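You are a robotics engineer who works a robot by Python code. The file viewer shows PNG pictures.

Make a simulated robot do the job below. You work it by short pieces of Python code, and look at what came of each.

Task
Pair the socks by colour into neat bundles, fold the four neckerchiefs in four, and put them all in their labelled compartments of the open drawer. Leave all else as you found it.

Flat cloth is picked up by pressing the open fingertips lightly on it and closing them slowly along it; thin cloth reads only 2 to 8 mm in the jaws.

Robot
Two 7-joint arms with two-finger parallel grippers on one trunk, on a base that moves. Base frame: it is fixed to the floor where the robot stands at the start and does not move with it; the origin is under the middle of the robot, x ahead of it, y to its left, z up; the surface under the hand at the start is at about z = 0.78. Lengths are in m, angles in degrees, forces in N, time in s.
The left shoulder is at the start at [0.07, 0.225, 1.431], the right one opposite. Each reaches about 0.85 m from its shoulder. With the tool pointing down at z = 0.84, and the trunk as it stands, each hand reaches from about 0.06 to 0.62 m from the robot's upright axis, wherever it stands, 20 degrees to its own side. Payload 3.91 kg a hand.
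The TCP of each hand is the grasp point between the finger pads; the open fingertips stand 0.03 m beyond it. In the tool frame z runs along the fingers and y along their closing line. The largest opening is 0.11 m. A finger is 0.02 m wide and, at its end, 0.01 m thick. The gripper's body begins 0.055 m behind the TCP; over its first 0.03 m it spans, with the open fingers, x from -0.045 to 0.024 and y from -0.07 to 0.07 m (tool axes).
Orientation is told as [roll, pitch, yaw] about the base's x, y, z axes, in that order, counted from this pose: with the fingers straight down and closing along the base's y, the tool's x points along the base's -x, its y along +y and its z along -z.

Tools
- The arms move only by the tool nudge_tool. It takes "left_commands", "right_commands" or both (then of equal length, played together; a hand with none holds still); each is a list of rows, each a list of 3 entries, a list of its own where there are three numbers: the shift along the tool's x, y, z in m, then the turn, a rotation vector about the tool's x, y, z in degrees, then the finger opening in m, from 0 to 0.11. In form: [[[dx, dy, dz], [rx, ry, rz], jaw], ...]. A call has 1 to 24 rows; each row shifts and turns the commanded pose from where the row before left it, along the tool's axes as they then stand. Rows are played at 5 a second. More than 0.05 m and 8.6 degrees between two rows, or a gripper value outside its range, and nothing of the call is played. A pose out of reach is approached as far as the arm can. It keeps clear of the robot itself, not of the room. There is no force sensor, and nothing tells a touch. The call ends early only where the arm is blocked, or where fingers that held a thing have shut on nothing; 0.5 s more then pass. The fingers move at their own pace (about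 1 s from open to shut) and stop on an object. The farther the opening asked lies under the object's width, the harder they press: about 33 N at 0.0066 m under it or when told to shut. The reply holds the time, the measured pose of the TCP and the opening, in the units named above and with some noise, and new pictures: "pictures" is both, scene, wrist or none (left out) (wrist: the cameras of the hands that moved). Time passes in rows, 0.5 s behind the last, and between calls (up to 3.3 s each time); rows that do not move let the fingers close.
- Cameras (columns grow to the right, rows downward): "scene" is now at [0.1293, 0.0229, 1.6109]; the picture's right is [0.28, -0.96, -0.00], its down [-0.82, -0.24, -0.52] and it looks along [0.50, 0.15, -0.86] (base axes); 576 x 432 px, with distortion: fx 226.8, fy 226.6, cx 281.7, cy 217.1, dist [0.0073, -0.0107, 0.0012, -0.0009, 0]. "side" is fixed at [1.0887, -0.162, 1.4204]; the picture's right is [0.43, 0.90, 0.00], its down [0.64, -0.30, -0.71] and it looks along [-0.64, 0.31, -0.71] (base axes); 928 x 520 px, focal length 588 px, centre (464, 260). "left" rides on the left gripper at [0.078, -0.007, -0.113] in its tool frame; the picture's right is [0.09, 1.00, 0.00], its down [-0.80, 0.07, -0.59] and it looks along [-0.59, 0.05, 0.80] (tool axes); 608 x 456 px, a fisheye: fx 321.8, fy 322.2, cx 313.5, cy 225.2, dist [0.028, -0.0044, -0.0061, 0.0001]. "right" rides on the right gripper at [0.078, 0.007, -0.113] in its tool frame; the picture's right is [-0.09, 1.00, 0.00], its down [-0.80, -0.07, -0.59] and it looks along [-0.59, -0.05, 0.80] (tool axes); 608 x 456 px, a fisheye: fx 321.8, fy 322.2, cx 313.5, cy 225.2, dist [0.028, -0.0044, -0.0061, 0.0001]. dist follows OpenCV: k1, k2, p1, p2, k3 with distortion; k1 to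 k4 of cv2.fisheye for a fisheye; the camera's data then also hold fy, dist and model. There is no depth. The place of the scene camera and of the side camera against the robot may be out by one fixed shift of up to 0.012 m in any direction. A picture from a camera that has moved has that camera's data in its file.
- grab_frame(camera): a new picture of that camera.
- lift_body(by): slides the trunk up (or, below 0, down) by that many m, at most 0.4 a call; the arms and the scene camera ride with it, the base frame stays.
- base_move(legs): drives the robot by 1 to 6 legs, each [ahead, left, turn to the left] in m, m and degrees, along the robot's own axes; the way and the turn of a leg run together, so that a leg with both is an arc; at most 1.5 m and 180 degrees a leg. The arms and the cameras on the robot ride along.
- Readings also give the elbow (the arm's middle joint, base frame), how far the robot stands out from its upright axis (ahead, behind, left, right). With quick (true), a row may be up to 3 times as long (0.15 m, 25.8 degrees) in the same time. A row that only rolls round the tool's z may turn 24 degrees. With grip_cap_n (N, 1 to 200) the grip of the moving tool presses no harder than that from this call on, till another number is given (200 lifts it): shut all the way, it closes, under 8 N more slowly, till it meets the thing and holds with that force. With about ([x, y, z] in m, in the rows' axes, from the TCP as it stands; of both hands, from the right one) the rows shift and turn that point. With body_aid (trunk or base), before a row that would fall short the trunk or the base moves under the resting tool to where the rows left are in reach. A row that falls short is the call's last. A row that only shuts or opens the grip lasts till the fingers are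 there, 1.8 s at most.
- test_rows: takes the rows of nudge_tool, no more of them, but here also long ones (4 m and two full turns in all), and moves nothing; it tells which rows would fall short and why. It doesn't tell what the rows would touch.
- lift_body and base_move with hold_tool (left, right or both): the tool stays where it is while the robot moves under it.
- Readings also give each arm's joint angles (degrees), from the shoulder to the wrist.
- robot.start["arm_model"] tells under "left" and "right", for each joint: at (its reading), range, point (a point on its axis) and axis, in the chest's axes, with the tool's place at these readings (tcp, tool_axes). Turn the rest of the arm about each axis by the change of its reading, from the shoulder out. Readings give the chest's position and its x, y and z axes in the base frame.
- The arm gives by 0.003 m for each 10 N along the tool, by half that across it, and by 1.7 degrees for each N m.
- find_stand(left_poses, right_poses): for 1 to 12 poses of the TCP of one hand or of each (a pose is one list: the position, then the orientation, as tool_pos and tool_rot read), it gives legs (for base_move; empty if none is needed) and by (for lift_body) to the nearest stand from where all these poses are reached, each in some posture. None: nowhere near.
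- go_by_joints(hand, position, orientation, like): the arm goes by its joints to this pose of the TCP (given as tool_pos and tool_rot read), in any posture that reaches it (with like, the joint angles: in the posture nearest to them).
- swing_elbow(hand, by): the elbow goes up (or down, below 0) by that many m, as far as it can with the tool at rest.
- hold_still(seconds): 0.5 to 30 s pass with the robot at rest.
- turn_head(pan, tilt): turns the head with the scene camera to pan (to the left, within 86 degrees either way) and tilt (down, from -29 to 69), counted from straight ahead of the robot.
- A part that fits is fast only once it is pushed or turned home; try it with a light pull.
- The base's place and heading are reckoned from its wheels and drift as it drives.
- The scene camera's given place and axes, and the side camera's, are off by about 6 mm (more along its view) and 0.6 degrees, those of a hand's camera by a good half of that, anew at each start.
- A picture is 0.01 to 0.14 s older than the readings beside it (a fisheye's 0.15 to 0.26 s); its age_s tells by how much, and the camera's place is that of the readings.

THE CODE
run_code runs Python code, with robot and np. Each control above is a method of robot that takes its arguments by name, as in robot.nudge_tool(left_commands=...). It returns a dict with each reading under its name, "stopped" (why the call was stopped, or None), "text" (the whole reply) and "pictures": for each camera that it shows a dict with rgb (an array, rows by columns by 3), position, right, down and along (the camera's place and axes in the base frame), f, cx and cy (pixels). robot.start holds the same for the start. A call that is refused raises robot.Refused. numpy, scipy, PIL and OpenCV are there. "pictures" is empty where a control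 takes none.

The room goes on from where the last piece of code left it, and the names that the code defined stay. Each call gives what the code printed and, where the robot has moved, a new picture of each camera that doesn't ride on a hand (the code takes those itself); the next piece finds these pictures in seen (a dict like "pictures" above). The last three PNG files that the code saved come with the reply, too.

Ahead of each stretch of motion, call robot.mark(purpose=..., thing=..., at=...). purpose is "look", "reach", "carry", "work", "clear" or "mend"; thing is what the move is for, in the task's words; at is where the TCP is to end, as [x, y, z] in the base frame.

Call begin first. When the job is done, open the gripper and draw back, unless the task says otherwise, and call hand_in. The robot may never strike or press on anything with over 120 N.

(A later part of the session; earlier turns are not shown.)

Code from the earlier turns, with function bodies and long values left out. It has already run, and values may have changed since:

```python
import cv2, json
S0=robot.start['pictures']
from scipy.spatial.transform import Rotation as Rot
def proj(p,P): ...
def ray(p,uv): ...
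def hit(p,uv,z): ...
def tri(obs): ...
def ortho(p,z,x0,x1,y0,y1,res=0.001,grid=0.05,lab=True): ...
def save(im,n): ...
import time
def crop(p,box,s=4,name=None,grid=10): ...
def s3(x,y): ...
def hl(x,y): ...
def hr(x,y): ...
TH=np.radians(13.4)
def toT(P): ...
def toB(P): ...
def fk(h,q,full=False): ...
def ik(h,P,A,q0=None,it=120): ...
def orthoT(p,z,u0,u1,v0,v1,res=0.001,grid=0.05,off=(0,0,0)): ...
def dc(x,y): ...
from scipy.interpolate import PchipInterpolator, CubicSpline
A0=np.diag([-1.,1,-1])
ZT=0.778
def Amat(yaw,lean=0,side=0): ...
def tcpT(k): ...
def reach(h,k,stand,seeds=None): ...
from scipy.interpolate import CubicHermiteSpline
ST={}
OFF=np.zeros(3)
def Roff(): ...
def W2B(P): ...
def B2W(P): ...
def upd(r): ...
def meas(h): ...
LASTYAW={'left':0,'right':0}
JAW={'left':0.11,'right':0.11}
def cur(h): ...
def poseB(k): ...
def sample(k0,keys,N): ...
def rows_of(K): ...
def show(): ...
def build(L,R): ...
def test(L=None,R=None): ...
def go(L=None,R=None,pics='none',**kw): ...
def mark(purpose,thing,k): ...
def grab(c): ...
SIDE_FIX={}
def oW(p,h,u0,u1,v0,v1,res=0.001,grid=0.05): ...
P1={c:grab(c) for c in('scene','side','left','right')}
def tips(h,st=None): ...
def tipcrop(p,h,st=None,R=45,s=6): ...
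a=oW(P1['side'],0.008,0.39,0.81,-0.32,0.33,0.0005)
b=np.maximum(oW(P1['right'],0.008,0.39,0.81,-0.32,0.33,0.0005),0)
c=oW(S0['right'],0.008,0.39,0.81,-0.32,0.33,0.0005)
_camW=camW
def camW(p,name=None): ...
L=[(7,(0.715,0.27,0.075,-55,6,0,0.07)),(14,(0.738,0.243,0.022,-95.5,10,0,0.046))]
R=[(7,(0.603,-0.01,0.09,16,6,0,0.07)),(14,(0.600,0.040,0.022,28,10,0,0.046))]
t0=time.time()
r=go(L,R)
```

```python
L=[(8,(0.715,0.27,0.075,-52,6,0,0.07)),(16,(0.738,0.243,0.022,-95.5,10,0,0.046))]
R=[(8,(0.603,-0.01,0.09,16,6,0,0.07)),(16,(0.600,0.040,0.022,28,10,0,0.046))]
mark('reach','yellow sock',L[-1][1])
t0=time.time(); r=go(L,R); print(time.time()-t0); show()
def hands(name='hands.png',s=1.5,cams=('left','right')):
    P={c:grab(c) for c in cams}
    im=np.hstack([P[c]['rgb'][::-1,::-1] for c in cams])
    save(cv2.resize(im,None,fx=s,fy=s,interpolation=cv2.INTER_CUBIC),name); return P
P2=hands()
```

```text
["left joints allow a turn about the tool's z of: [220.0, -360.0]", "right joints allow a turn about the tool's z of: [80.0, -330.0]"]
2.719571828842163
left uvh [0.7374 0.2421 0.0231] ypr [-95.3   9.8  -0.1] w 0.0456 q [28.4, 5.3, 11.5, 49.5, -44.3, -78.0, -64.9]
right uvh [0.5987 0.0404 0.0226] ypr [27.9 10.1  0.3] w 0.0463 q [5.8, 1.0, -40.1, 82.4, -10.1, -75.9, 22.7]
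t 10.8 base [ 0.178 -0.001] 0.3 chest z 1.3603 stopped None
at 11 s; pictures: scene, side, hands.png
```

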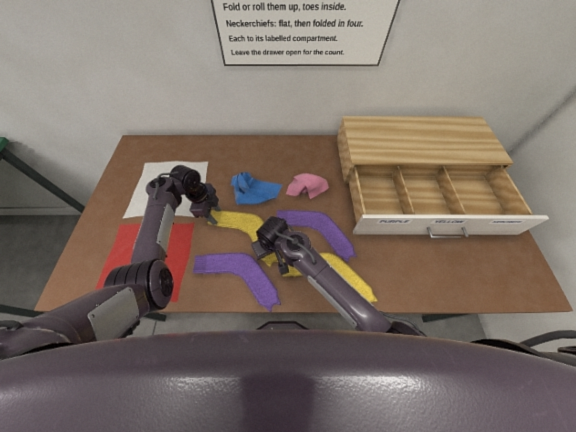

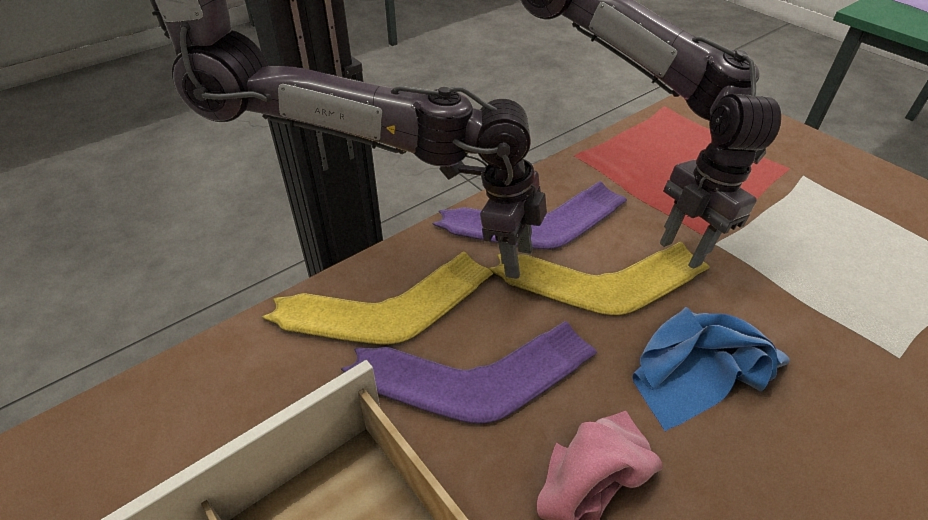

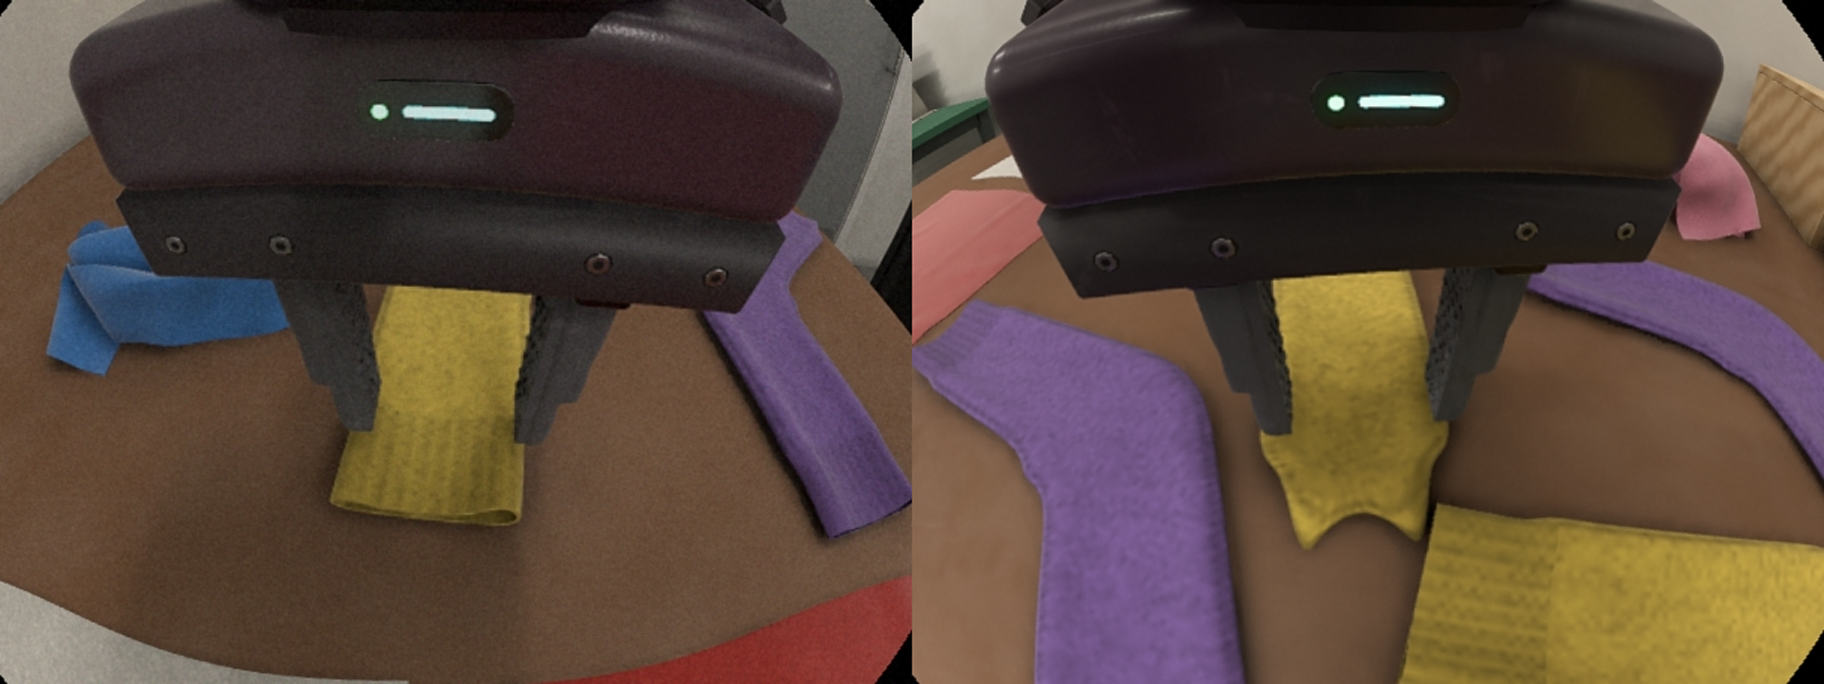

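```python
_go=go
def go(L=None,R=None,pics='none',**kw):
    N,args,Ks=build(L,R); assert N<=24
    r=upd(robot.nudge_tool(**args,pictures=pics,**kw))
    for h,K in Ks.items():
        LASTYAW[h]=K[-1][3]; JAW[h]=K[-1][6]
        e=cur(h)-K[-1]
        print('  ',h,'off',(e[:3]*1000).round(1),e[3:6].round(1),'w',ST[h+'_width'])
    if r['stopped']: print('STOPPED',r['stopped'])
    extra=[l for l in r['text'].split('\n') if not any(l.startswith(s) for s in('t:','left_','right_','trunk','robot x','stands','chest','head','left joints allow','right joints allow'))]
    if extra: print(extra)
    return r
L=[(5,(0.741,0.243,0.001,-95.5,10,0,0.046))]
R=[(5,(0.600,0.040,0.001,28,10,0,0.046))]
r=go(L,R); show()
P2=hands()
```

```text
left off [0.1 0.3 4.4] [-0.3  0.1  0.1] w 0.0456
   right off [ 0.2 -0.3  4.4] [ 0.   0.  -0.1] w 0.0462
left uvh [0.7411 0.2433 0.0054] ypr [-95.8  10.1   0.1] w 0.0456 q [30.9, 6.8, 8.5, 42.5, -40.8, -72.8, -67.8]
right uvh [0.6002 0.0397 0.0054] ypr [28.  10.  -0.1] w 0.0462 q [7.1, 0.8, -41.1, 78.2, -9.3, -73.1, 22.8]
t 12.0 base [ 0.178 -0.001] 0.3 chest z 1.3607 stopped None
at 12 s; pictures: scene, side, hands.png
```

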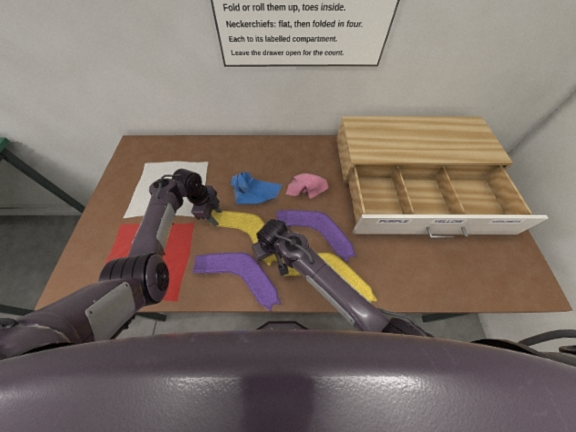

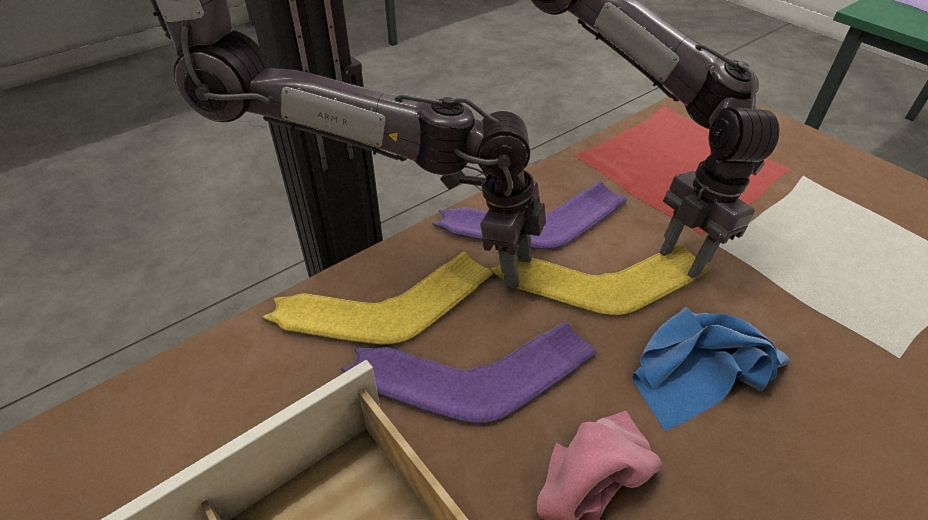

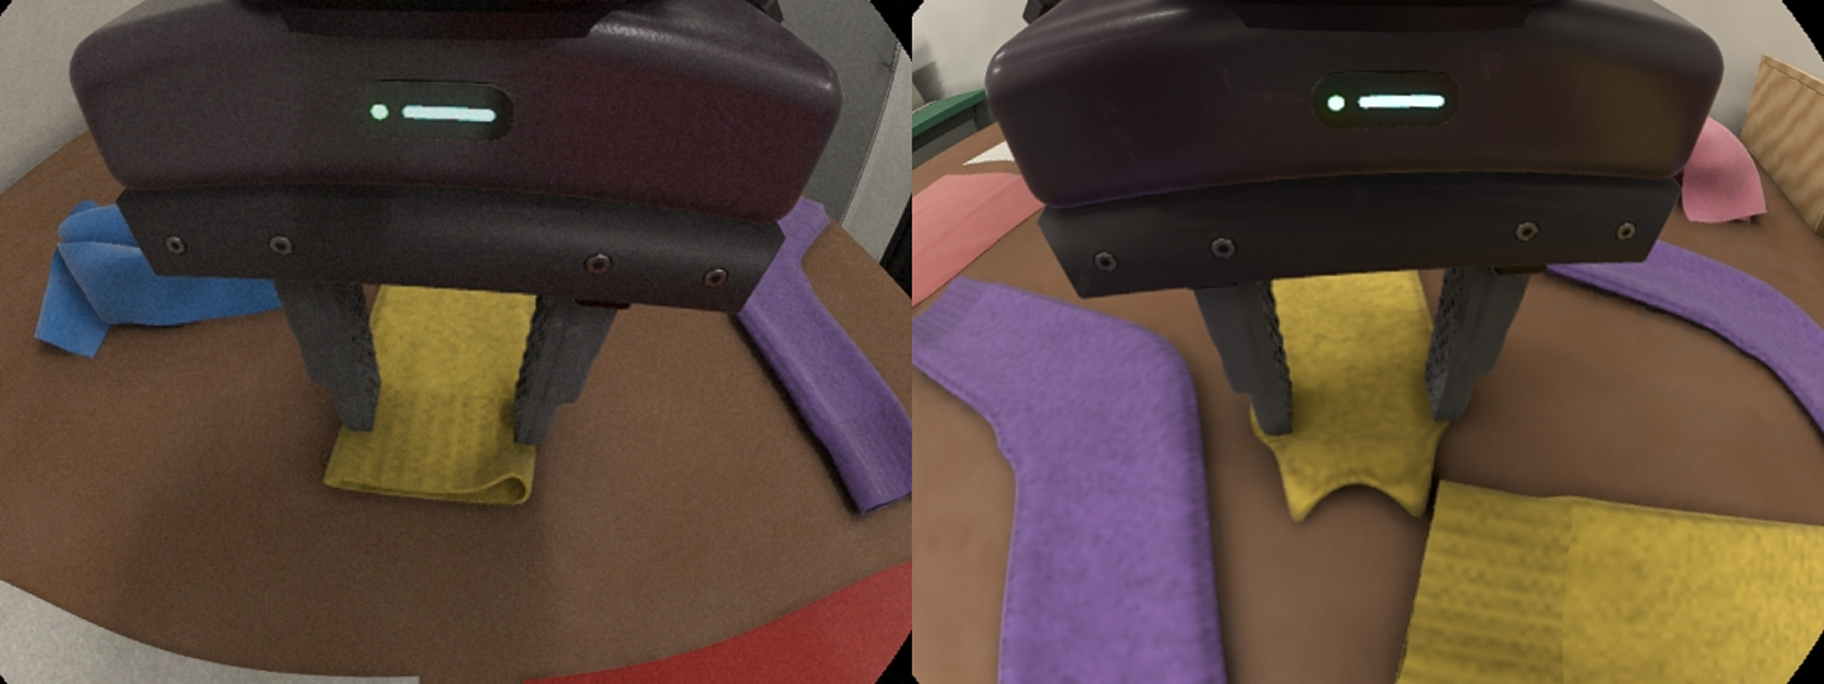

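```python
def rel(dl=None,dr=None,jl=None,jr=None,**kw):
    # lists of table-frame shifts per row, pure relative moves
    args={}
    for h,d,j in(('left',dl,jl),('right',dr,jr)):
        if d is None: continue
        P,A=meas(h)
        args[h+'_commands']=[[(A.T@Roff()@np.array(x,float)).round(5).tolist(),[0,0,0],float(w)] for x,w in zip(d,j)]
        JAW[h]=float(j[-1])
    r=upd(robot.nudge_tool(**args,pictures='none',**kw))
    if r['stopped']: print('STOPPED',r['stopped'])
    return r
j=[0.041,0.035,0.029,0.023,0.017,0.012,0,0]
d=[(0,0,0.0015)]+[(0,0,0)]*7
r=rel(d,d,j,j); show()
P2=hands()
```

```text
left uvh [0.7422 0.2433 0.0054] ypr [-95.8   9.9   0.2] w 0.0042 q [30.8, 6.8, 8.2, 42.8, -40.8, -72.8, -67.6]
right uvh [0.6009 0.0401 0.0055] ypr [28.2 10.  -0.1] w 0.0039 q [7.1, 0.7, -41.0, 78.3, -9.4, -73.2, 22.6]
t 19.7 base [ 0.178 -0.001] 0.3 chest z 1.3603 stopped None
at 20 s; pictures: scene, side, hands.png
```

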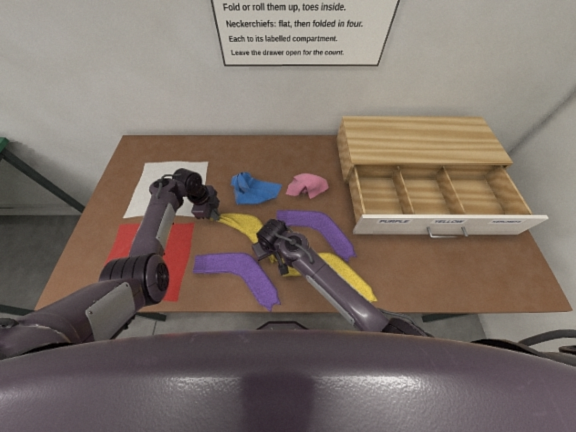

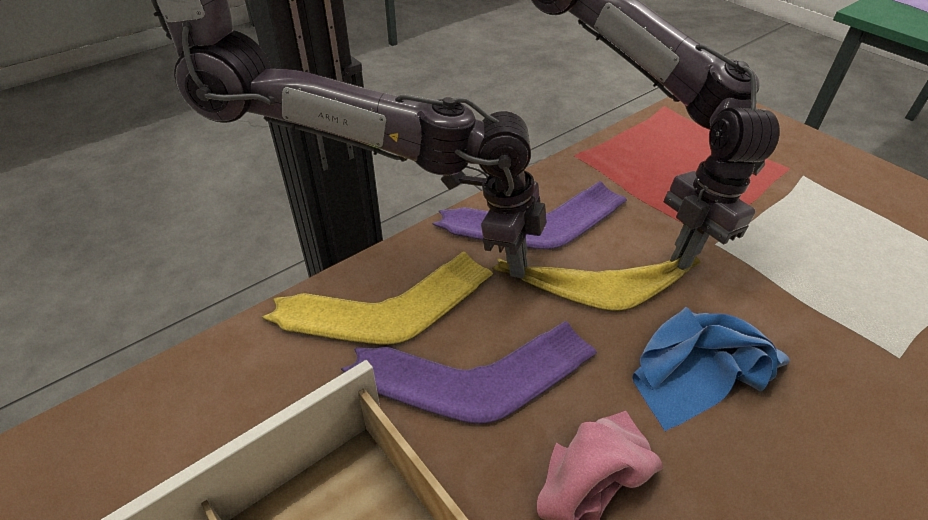

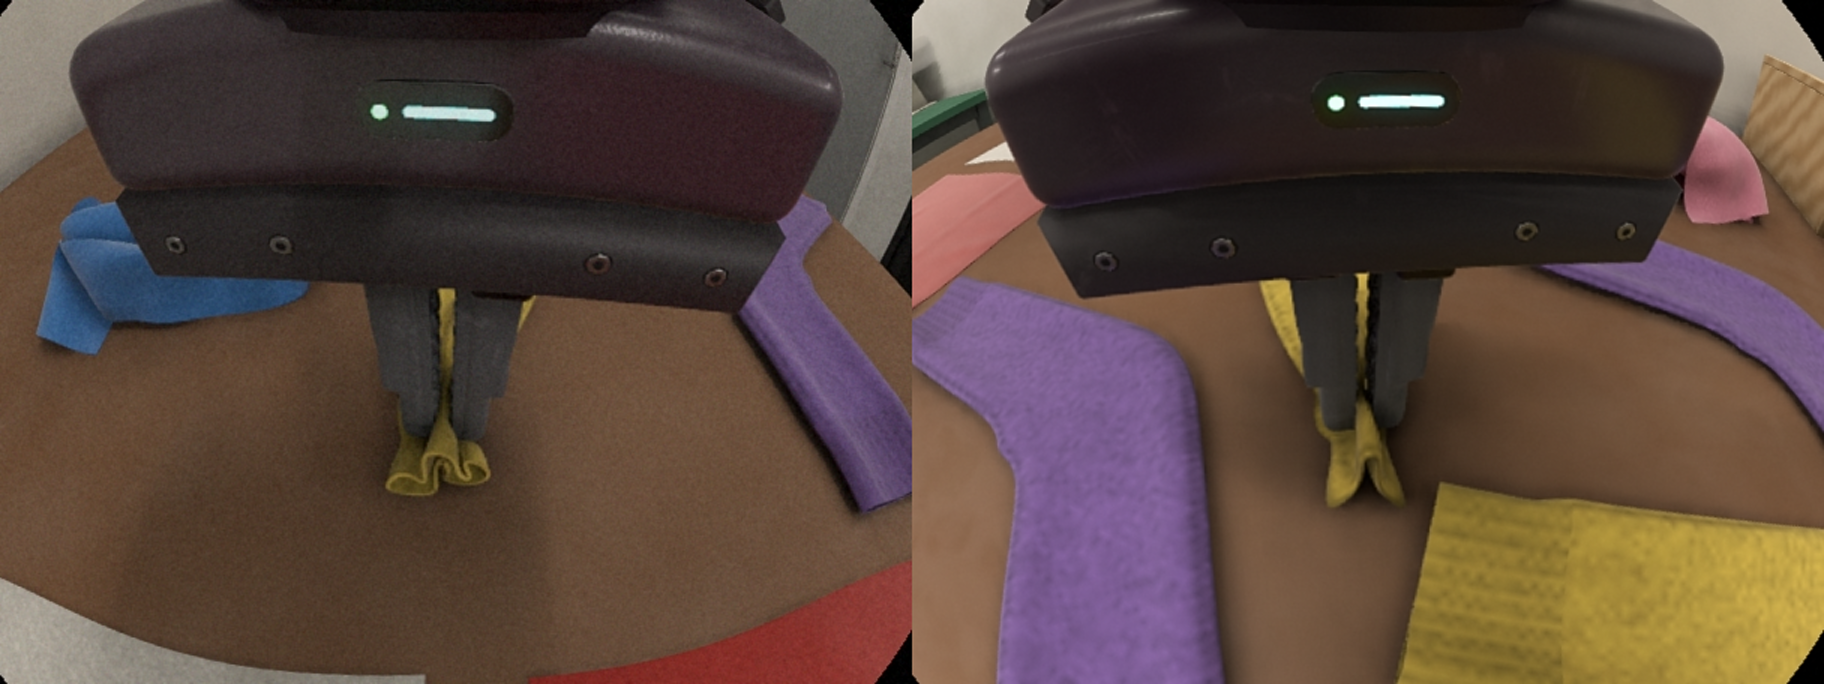

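```python
DZ={'left':0.0,'right':0.0}   # commanded minus measured height while pressing
def build(L,R):
    N=max([k[-1][0] for k in (L,R) if k]); args={}; Ks={}
    for h,keys in(('left',L),('right',R)):
        if keys:
            k0=cur(h); k0[2]+=DZ[h]
            Ks[h]=sample(k0,keys,N); rw=rows_of(Ks[h]); args[h+'_commands']=rw
            ms=max(np.linalg.norm(x[0]) for x in rw); mr=max(np.linalg.norm(x[1]) for x in rw)
            if ms>0.05 or mr>8.6: print('!!',h,'step',round(ms,3),round(mr,1))
    return N,args,Ks
def go(L=None,R=None,pics='none',**kw):
    N,args,Ks=build(L,R); assert N<=24
    r=upd(robot.nudge_tool(**args,pictures=pics,**kw))
    for h,K in Ks.items():
        LASTYAW[h]=K[-1][3]; JAW[h]=K[-1][6]
        e=cur(h)-K[-1]
        DZ[h]=-e[2] if (0.0015<e[2]<0.012 and not r['stopped'] and K[-1][2]<0.05) else 0.0
        print('  ',h,'off',(e[:3]*1000).round(1),e[3:6].round(1),'w',ST[h+'_width'])
    if r['stopped']: print('STOPPED',r['stopped'])
    extra=[l for l in r['text'].split('\n') if not any(l.startswith(s) for s in('t:','left_','right_','trunk','robot x','stands','chest','head','left joints allow','right joints allow'))]
    if extra: print(extra)
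    return r
ZT=0.780
DZ.update(left=-0.003,right=-0.003)
L=[(6,(0.735,0.235,0.085,-95,10,0,0)),(12,(0.665,0.09,0.125,-89,10,0,0)),(19,(0.597,-0.048,0.115,-84,10,0,0))]
R=[(6,(0.600,0.034,0.085,29,10,0,0)),(12,(0.553,-0.122,0.125,36,10,0,0)),(19,(0.509,-0.271,0.115,43.5,10,0,0))]
test(L,R)
mark('carry','yellow sock',L[-1][1])
r=go(L,R); show()
P2=hands()
```

```text
every row is in reach
   left off [-0.6 -0.1  1.1] [ 0.   0.3 -0.1] w 0.0041
   right off [-1.5 -0.5  1.4] [-0.3 -0.1  0. ] w 0.0039
left uvh [ 0.5964 -0.0481  0.1161] ypr [-84.   10.3  -0.1] w 0.0041 q [61.7, 14.1, -87.5, 85.0, -71.6, -23.6, 69.4]
right uvh [ 0.5075 -0.2715  0.1164] ypr [43.2  9.9  0. ] w 0.0039 q [56.9, 78.9, -94.9, 123.5, -49.4, -24.0, 80.8]
t 29.3 base [ 0.178 -0.001] 0.3 chest z 1.3612 stopped None
at 29 s; pictures: scene, side, hands.png
```

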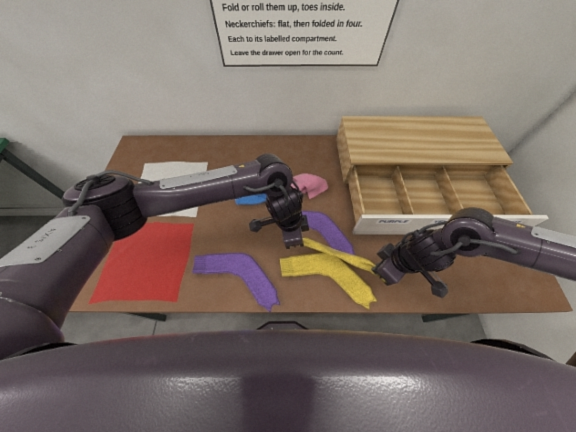

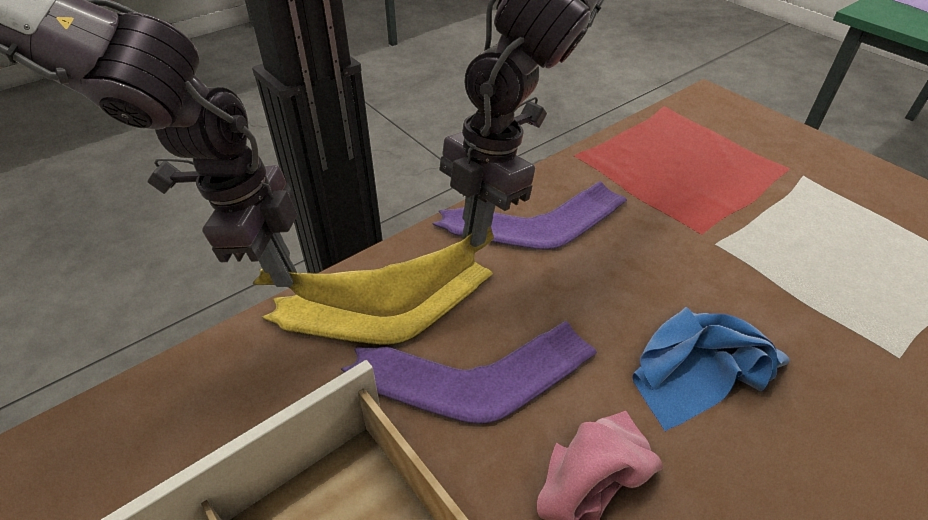

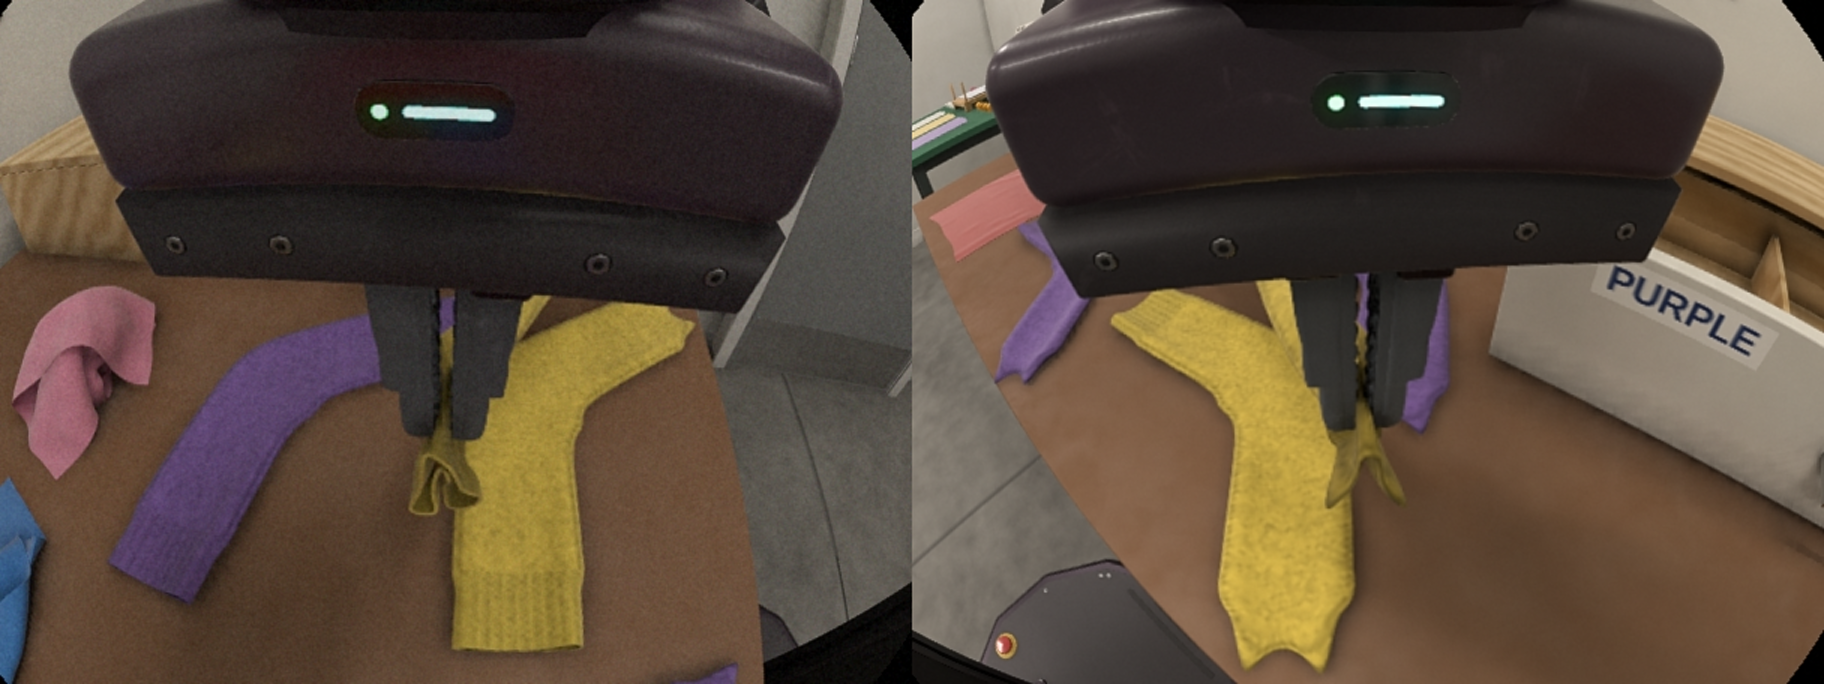

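```python
def hitplane(p,uv,P0,n):
    q=camW(p); d=ray(q,uv); o=np.array(q['position']); t=((np.array(P0)-o)@n)/(d@n)
    return (o+d*t[:,None]).squeeze()
def hW(p,uv,h=0.0): return hit(camW(p),uv,ZT+h)[...,:2].round(4)
def triW(obs):
    X,e=tri([(camW(p),uv) for p,uv in obs]); X=X-[0,0,ZT]; return X.round(4),e
sdp=grab('side'); scp=grab('scene')
a,b=cur('left')[:3],cur('right')[:3]; d=(b-a); d[2]=0; d/=np.linalg.norm(d); n=np.array([-d[1],d[0],0])
print(n,hitplane(sdp,[(385,314),(400,312),(375,268)],a+[0,0,ZT],n)-[0,0,ZT])
crop(sdp,(240,200,520,360),4,'c.png'); crop(scp,(265,220,405,320),8,'c2.png')
```

```text
[ 0.92915587 -0.36968821  0.        ] [[ 0.54941093 -0.16625848  0.01273904]
 [ 0.55715131 -0.14680421  0.00957183]
 [ 0.54789965 -0.17005686  0.10517703]]
at 29 s; pictures: c.png, c2.png
```

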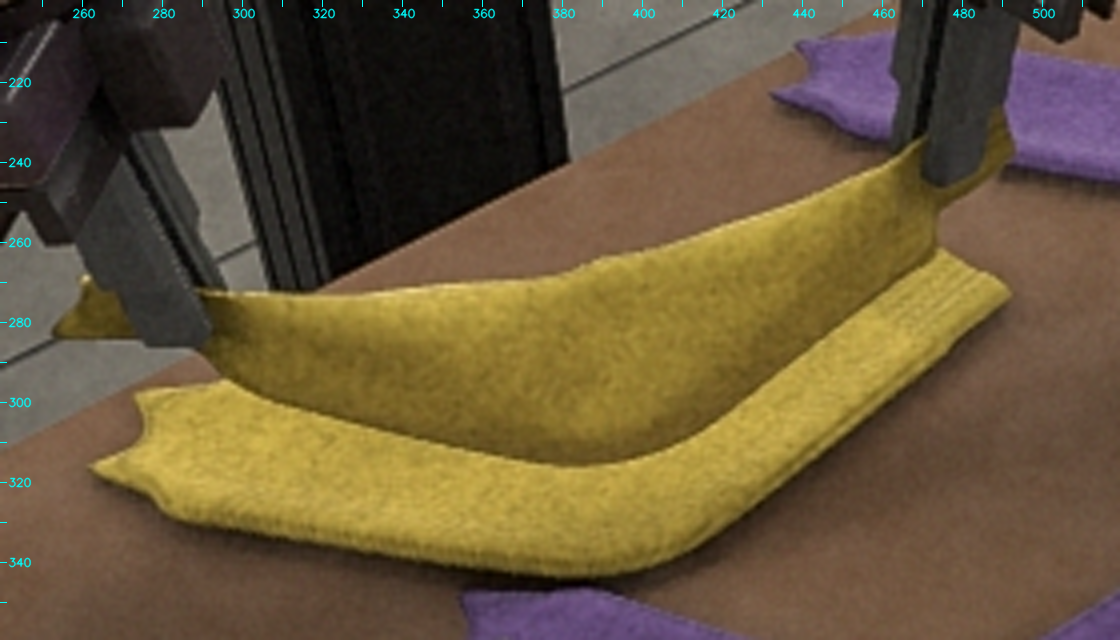

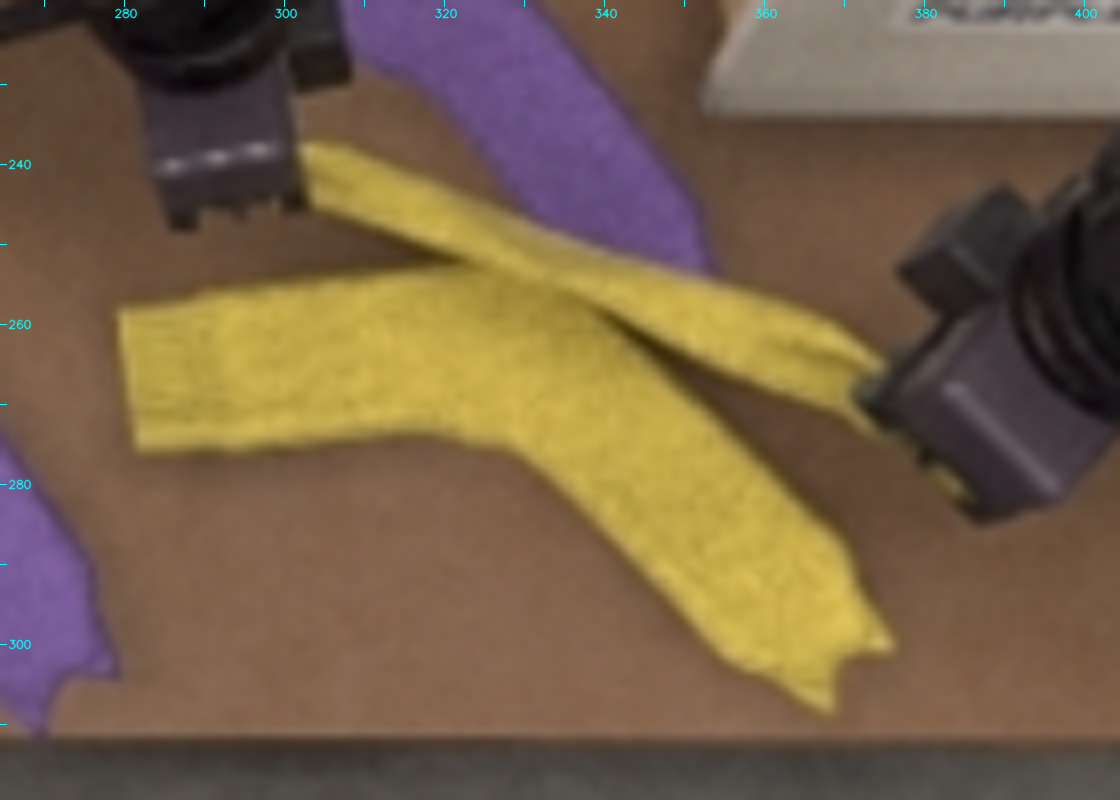

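```python
for a_ in [(380,316),(390,316),(400,313)]:
    for b_ in [(333,256),(338,258.5)]:
        print(a_,b_,triW([(sdp,a_),(scp,b_)]))
print(triW([(sdp,(375,269)),(scp,(333,249))]))
```

```text
(380, 316) (333, 256) (array([ 0.5718, -0.1771,  0.0392]), [0.0074, 0.0074])
(380, 316) (338, 258.5) (array([ 0.5673, -0.1849,  0.0393]), [0.0015, 0.0015])
(390, 316) (333, 256) (array([ 0.5755, -0.1718,  0.0374]), [0.0009, 0.0009])
(390, 316) (338, 258.5) (array([ 0.5711, -0.1796,  0.0379]), [0.008, 0.008])
(400, 313) (333, 256) (array([ 0.5779, -0.1654,  0.0399]), [0.0058, 0.0058])
(400, 313) (338, 258.5) (array([ 0.5736, -0.1732,  0.0409]), [0.0147, 0.0147])
(array([ 0.5641, -0.1654,  0.1154]), [0.0116, 0.0116])
at 29 s; pictures: none, as the robot has not moved
```

```python
def at(p,n,o,h,yaw,lean,jaw,side=0): return (p[0]+n[0]*o,p[1]+n[1]*o,h,yaw,lean,side,jaw)
n=np.array([0.93,-0.367]); a=(0.552,-0.032); b=(0.464,-0.253)
prof=[(4,0.078,0.088),(8,0.058,0.058),(12,0.022,0.027),(16,0.002,0.008)]
L=[(t,at(a,n,o,h,-84,10,0)) for t,o,h in prof]; R=[(t,at(b,n,o,h,43.8,10,0)) for t,o,h in prof]
test(L,R)
mark('carry','yellow sock',L[-1][1])
r=go(L,R); show()
P2=hands()
```

```text
every row is in reach
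   left off [ 0.  -0.5  1.1] [-0.1 -0.3  0.3] w 0.0041
   right off [ 0.7  0.  -0.4] [ 0.3  0.1 -0.1] w 0.0039
left uvh [ 0.5539 -0.0332  0.0091] ypr [-84.1   9.7   0.3] w 0.0041 q [52.6, 14.8, -96.7, 79.6, -55.3, -28.1, 60.2]
right uvh [ 0.4666 -0.2537  0.0076] ypr [44.1 10.1 -0.1] w 0.0039 q [45.4, 68.6, -104.7, 111.5, -26.7, -29.7, 69.5]
t 32.7 base [ 0.179 -0.001] 0.3 chest z 1.3602 stopped None
at 33 s; pictures: scene, side, hands.png
```

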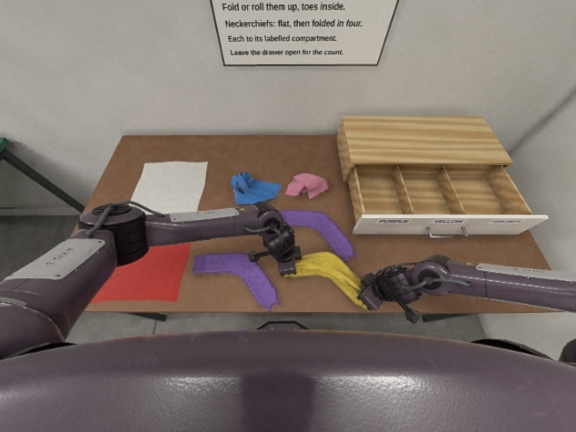

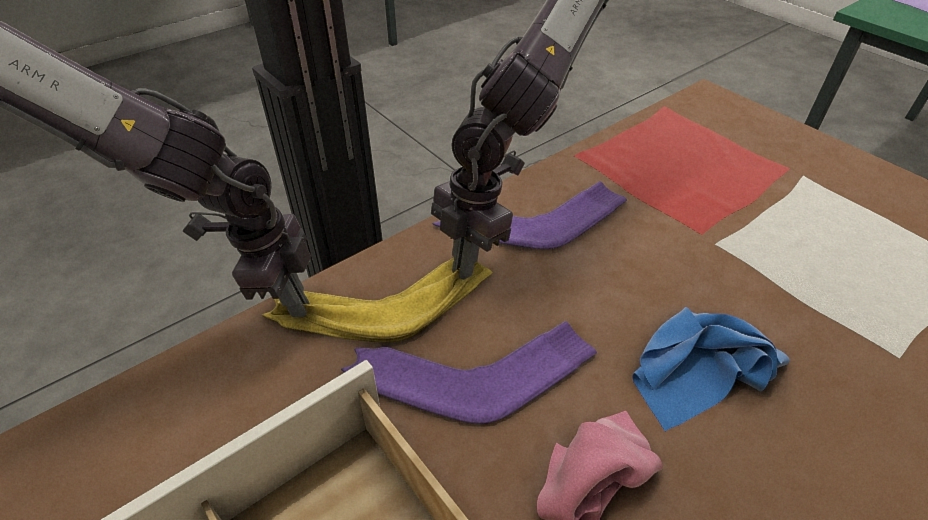

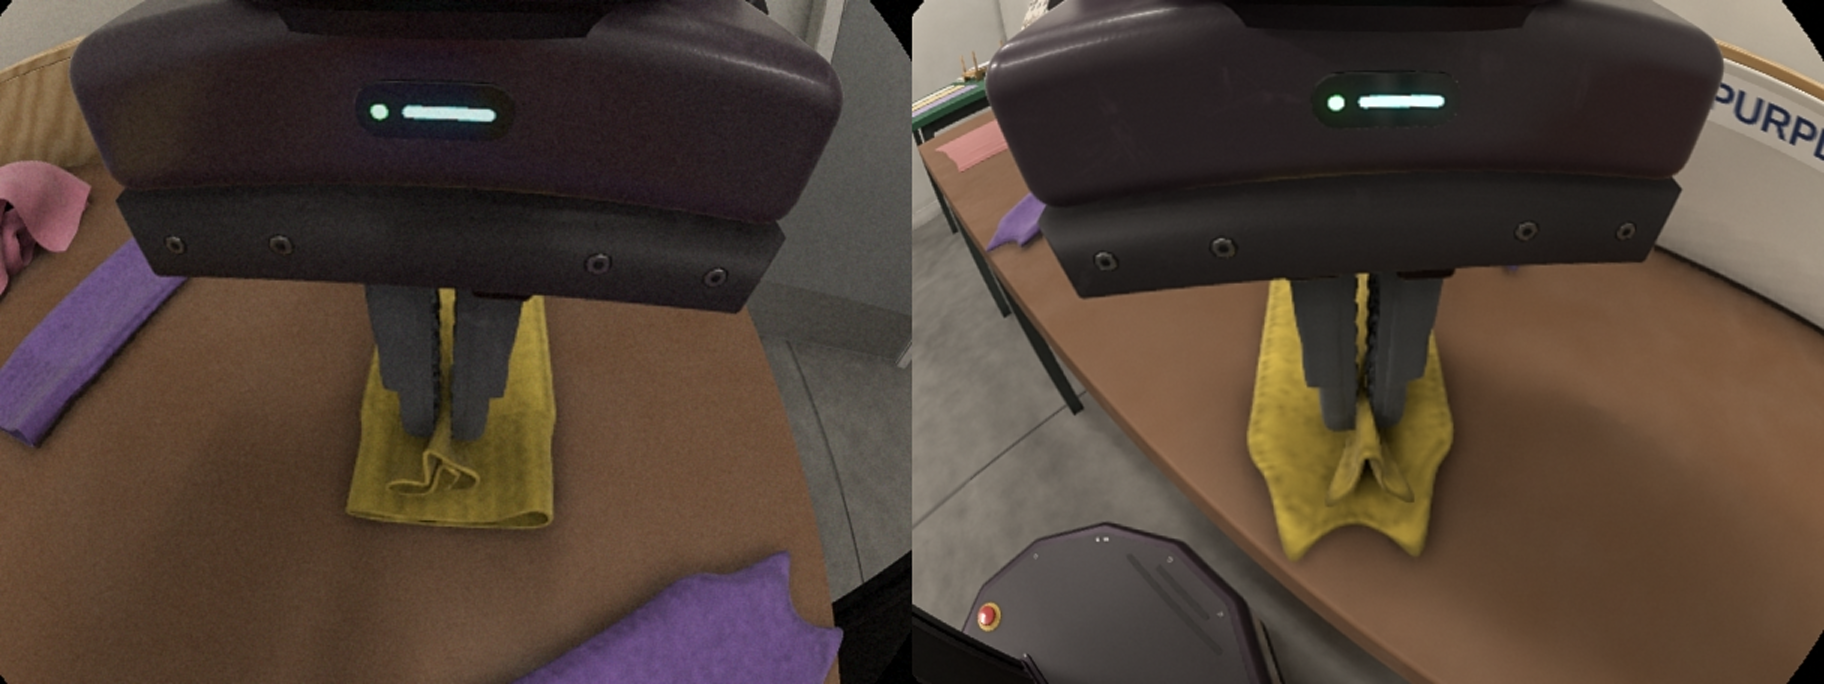

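```python
L=[(2,(0.551,-0.026,0.006,-84,10,0,0)),(7,(0.551,-0.026,0.0055,-84,10,0,0.046)),(8,(0.551,-0.026,0.006,-84,10,0,0.046)),(12,(0.565,-0.024,0.045,-85,10,0,0.046)),(19,(0.735,-0.012,0.04,-91,10,0,0.046))]
R=[(2,(0.461,-0.259,0.006,43.8,10,0,0)),(7,(0.461,-0.259,0.0055,43.8,10,0,0.046)),(8,(0.461,-0.259,0.006,43.8,10,0,0.046)),(12,(0.475,-0.255,0.045,42,11,0,0.046)),(19,(0.605,-0.224,0.04,33,20,0,0.046))]
test(L,R)
mark('clear','yellow sock',L[3][1])
r=go(L,R); show()
P2=hands()
```

```text
every row is in reach
   left off [-0.1  1.  -2.2] [ 0.   0.3 -0.3] w 0.0456
   right off [-0.4 -0.5 -0.6] [ 0.  -0.2 -0.1] w 0.0456
left uvh [ 0.7349 -0.011   0.0378] ypr [-91.   10.3  -0.3] w 0.0456 q [63.9, -4.1, -94.5, 29.7, -60.7, -1.6, 30.5]
right uvh [ 0.6046 -0.2245  0.0394] ypr [33.  19.8 -0.1] w 0.0456 q [50.8, 61.2, -96.0, 102.6, -30.3, -24.7, 81.4]
t 44.7 base [ 0.178 -0.001] 0.3 chest z 1.3601 stopped None
at 45 s; pictures: scene, side, hands.png
```

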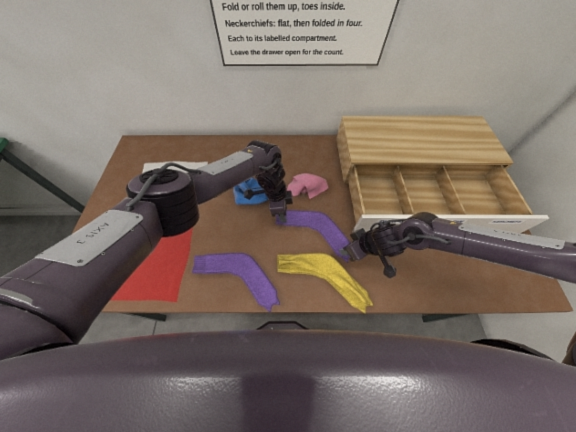

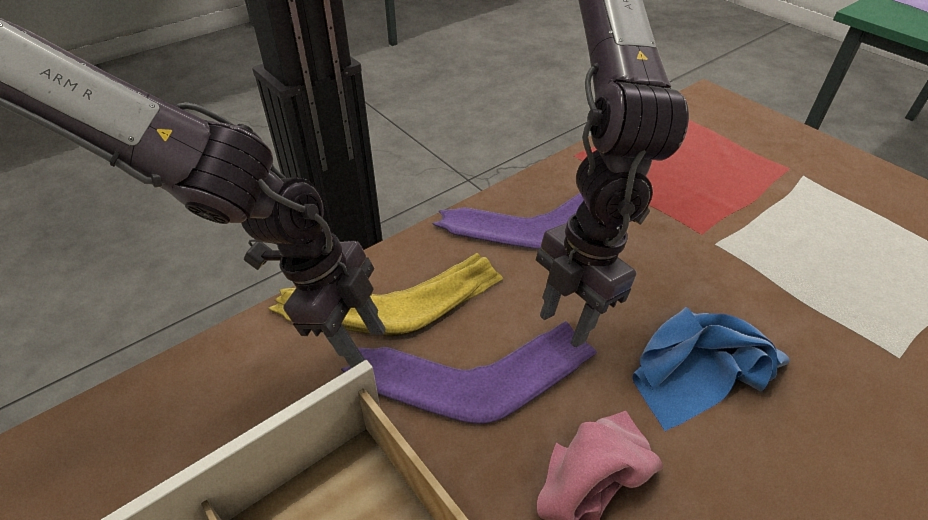

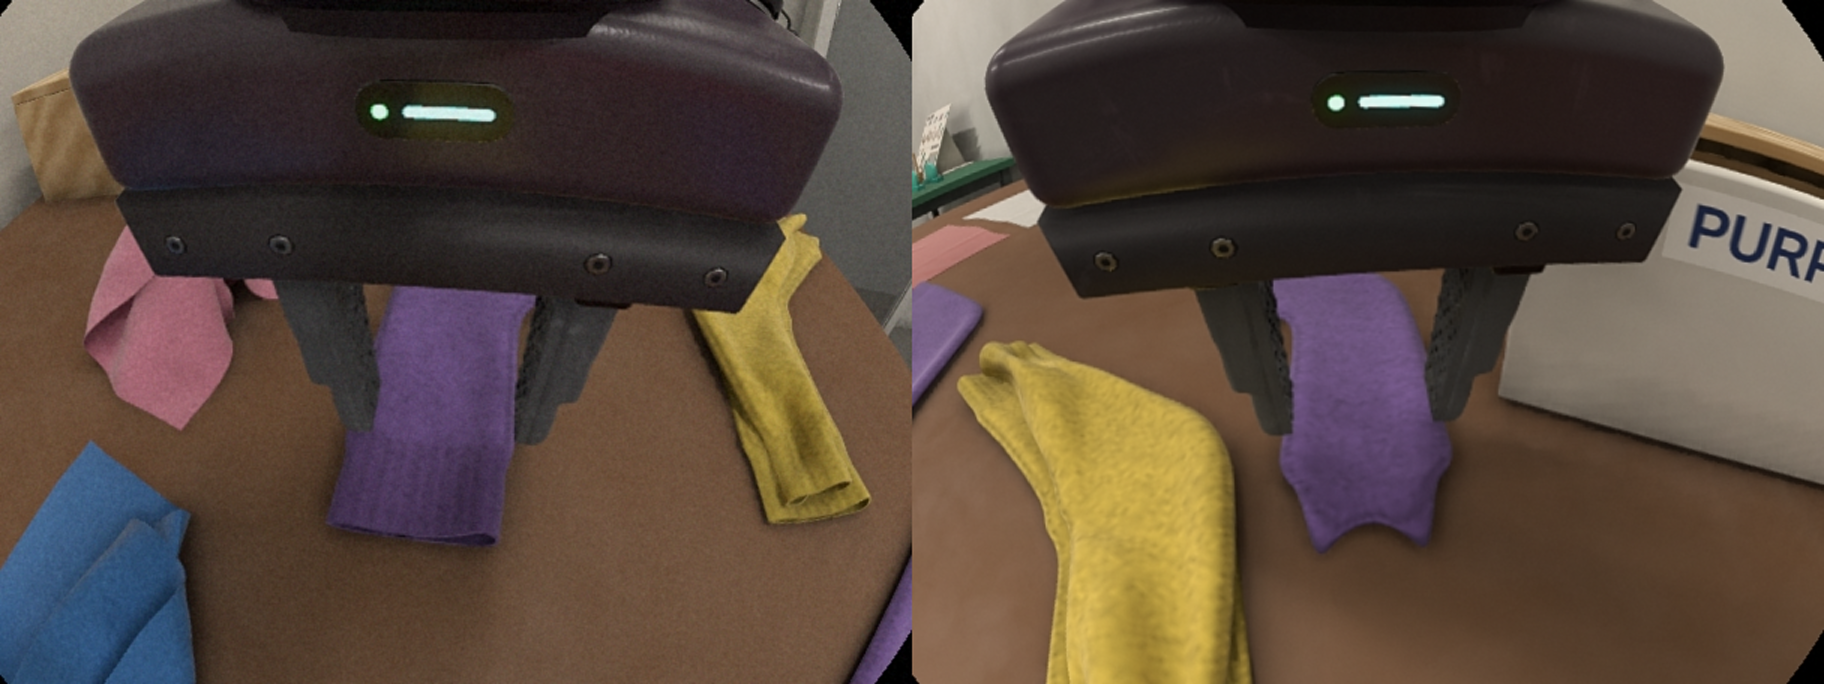

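```python
L=[(5,(0.741,-0.009,0.0015,-91.5,10,0,0.046))]
R=[(5,(0.616,-0.219,0.002,33,20,0,0.046))]
mark('reach','purple sock',L[-1][1])
r=go(L,R)
def pinch(hs,w0):
    j=[w for w in np.arange(w0-0.008,0.0119,-0.008)]+[0,0,0]
    d=[(0,0,0.00005*(-1)**i) for i in range(len(j))]
    r=rel(d if 'l' in hs else None,d if 'r' in hs else None,j,j)
    print('pinch',ST['left_width'],ST['right_width'],ST['t'])
t0=ST['t']; pinch('lr',0.046); show(); print(t0)
P2=hands()
```

```text
left off [ 1.3 -0.9  1.9] [ 0.1 -0.1  0.1] w 0.0456
   right off [0.6 0.5 3.1] [-0.1  0.2  0. ] w 0.0456
pinch 0.0039 0.0038 54.5
left uvh [ 0.7421 -0.0097  0.0035] ypr [-91.2  10.    0.2] w 0.0039 q [64.7, -13.8, -132.2, 19.4, -43.7, 27.4, 52.0]
right uvh [ 0.6175 -0.2185  0.0052] ypr [32.9 20.6  0.1] w 0.0038 q [49.2, 55.7, -97.9, 94.4, -25.5, -22.4, 79.2]
t 54.5 base [ 0.178 -0.001] 0.3 chest z 1.3609 stopped None
46.5
at 55 s; pictures: scene, side, hands.png
```

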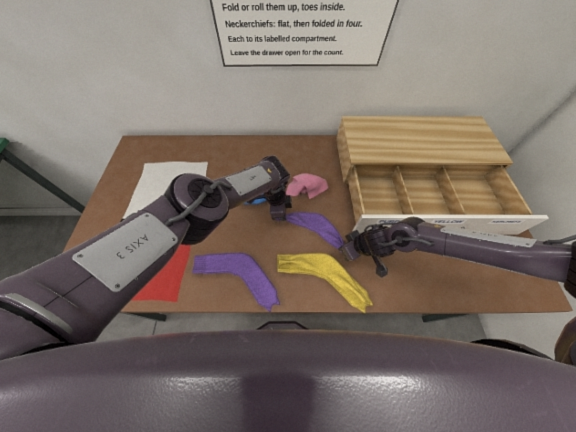

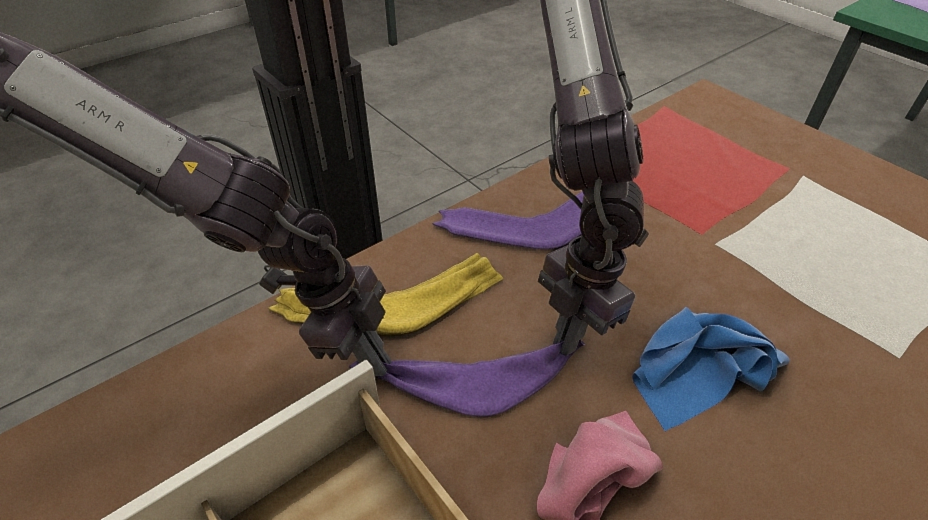

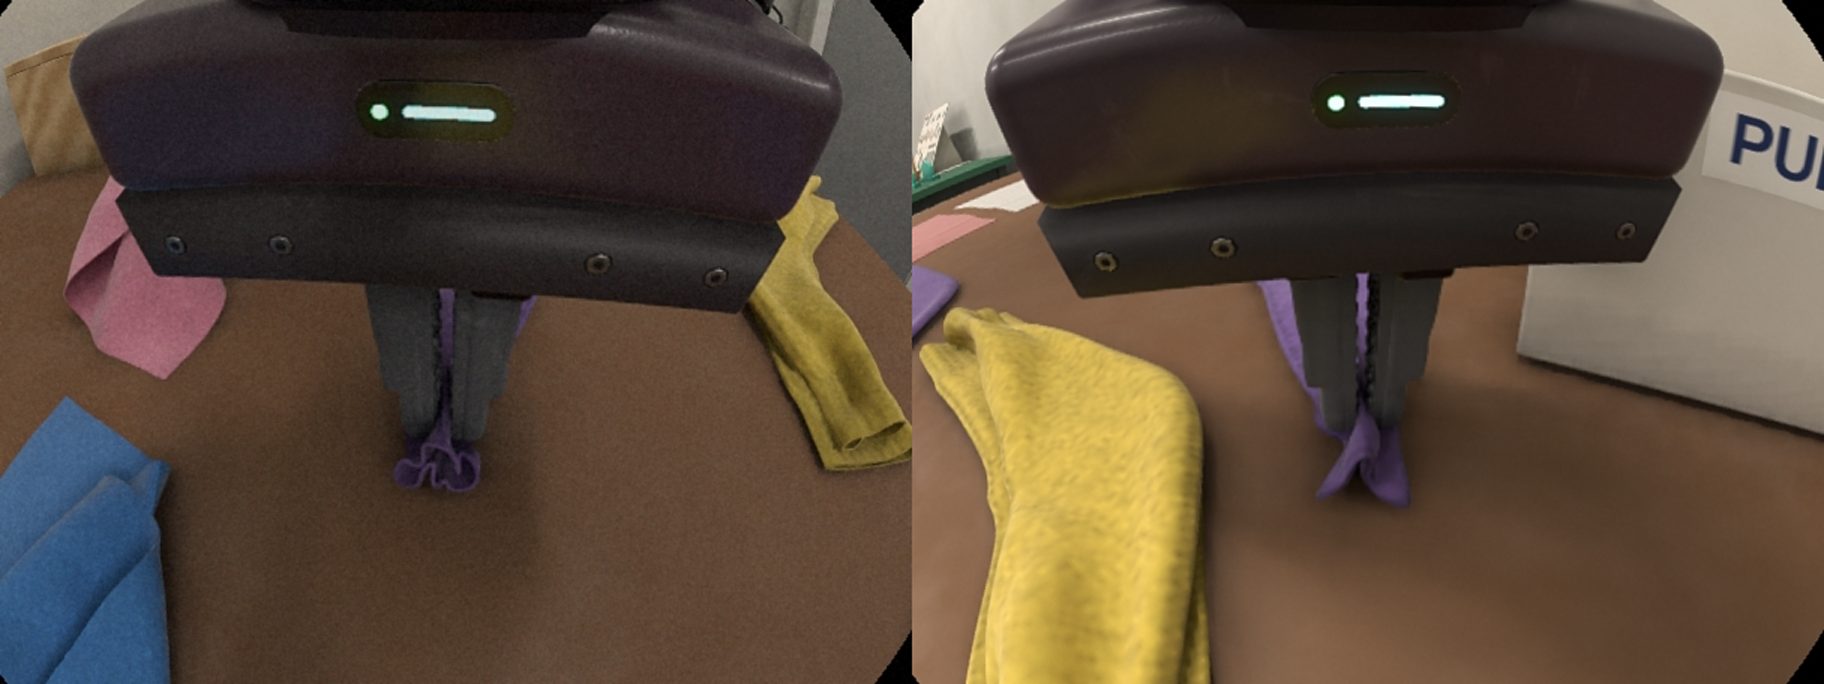

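```python
n=np.array([0.914,-0.405]); a=(0.560,0.272); b=(0.456,0.037)
L=[(6,(0.725,0.0,0.085,-91,10,0,0)),(12,(0.68,0.125,0.125,-89,10,0,0)),(19,at(a,n,0.075,0.10,-87,10,0))]
R=[(6,(0.602,-0.21,0.085,34,20,0,0)),(12,(0.565,-0.098,0.125,37,20,0,0)),(19,at(b,n,0.075,0.10,40,20,0))]
test(L,R)
mark('carry','purple sock',at(a,n,0,0.006,-87,10,0))
r=go(L,R); show()
```

```text
every row is in reach
   left off [0.3 0.1 1.7] [-0.1  0.1 -0.3] w 0.0039
   right off [-0.5 -1.  -0.2] [ 0.  -0.6  0.2] w 0.0038
left uvh [0.6289 0.2417 0.1017] ypr [-87.1  10.1  -0.3] w 0.0039 q [85.1, 51.4, -120.0, 95.3, -49.4, 1.2, 45.1]
right uvh [0.524  0.0057 0.0998] ypr [40.  19.4  0.2] w 0.0038 q [53.3, 30.1, -94.7, 111.6, -56.3, -48.2, 113.6]
t 59.4 base [ 0.178 -0.001] 0.3 chest z 1.3598 stopped None
at 59 s; pictures: scene, side
```

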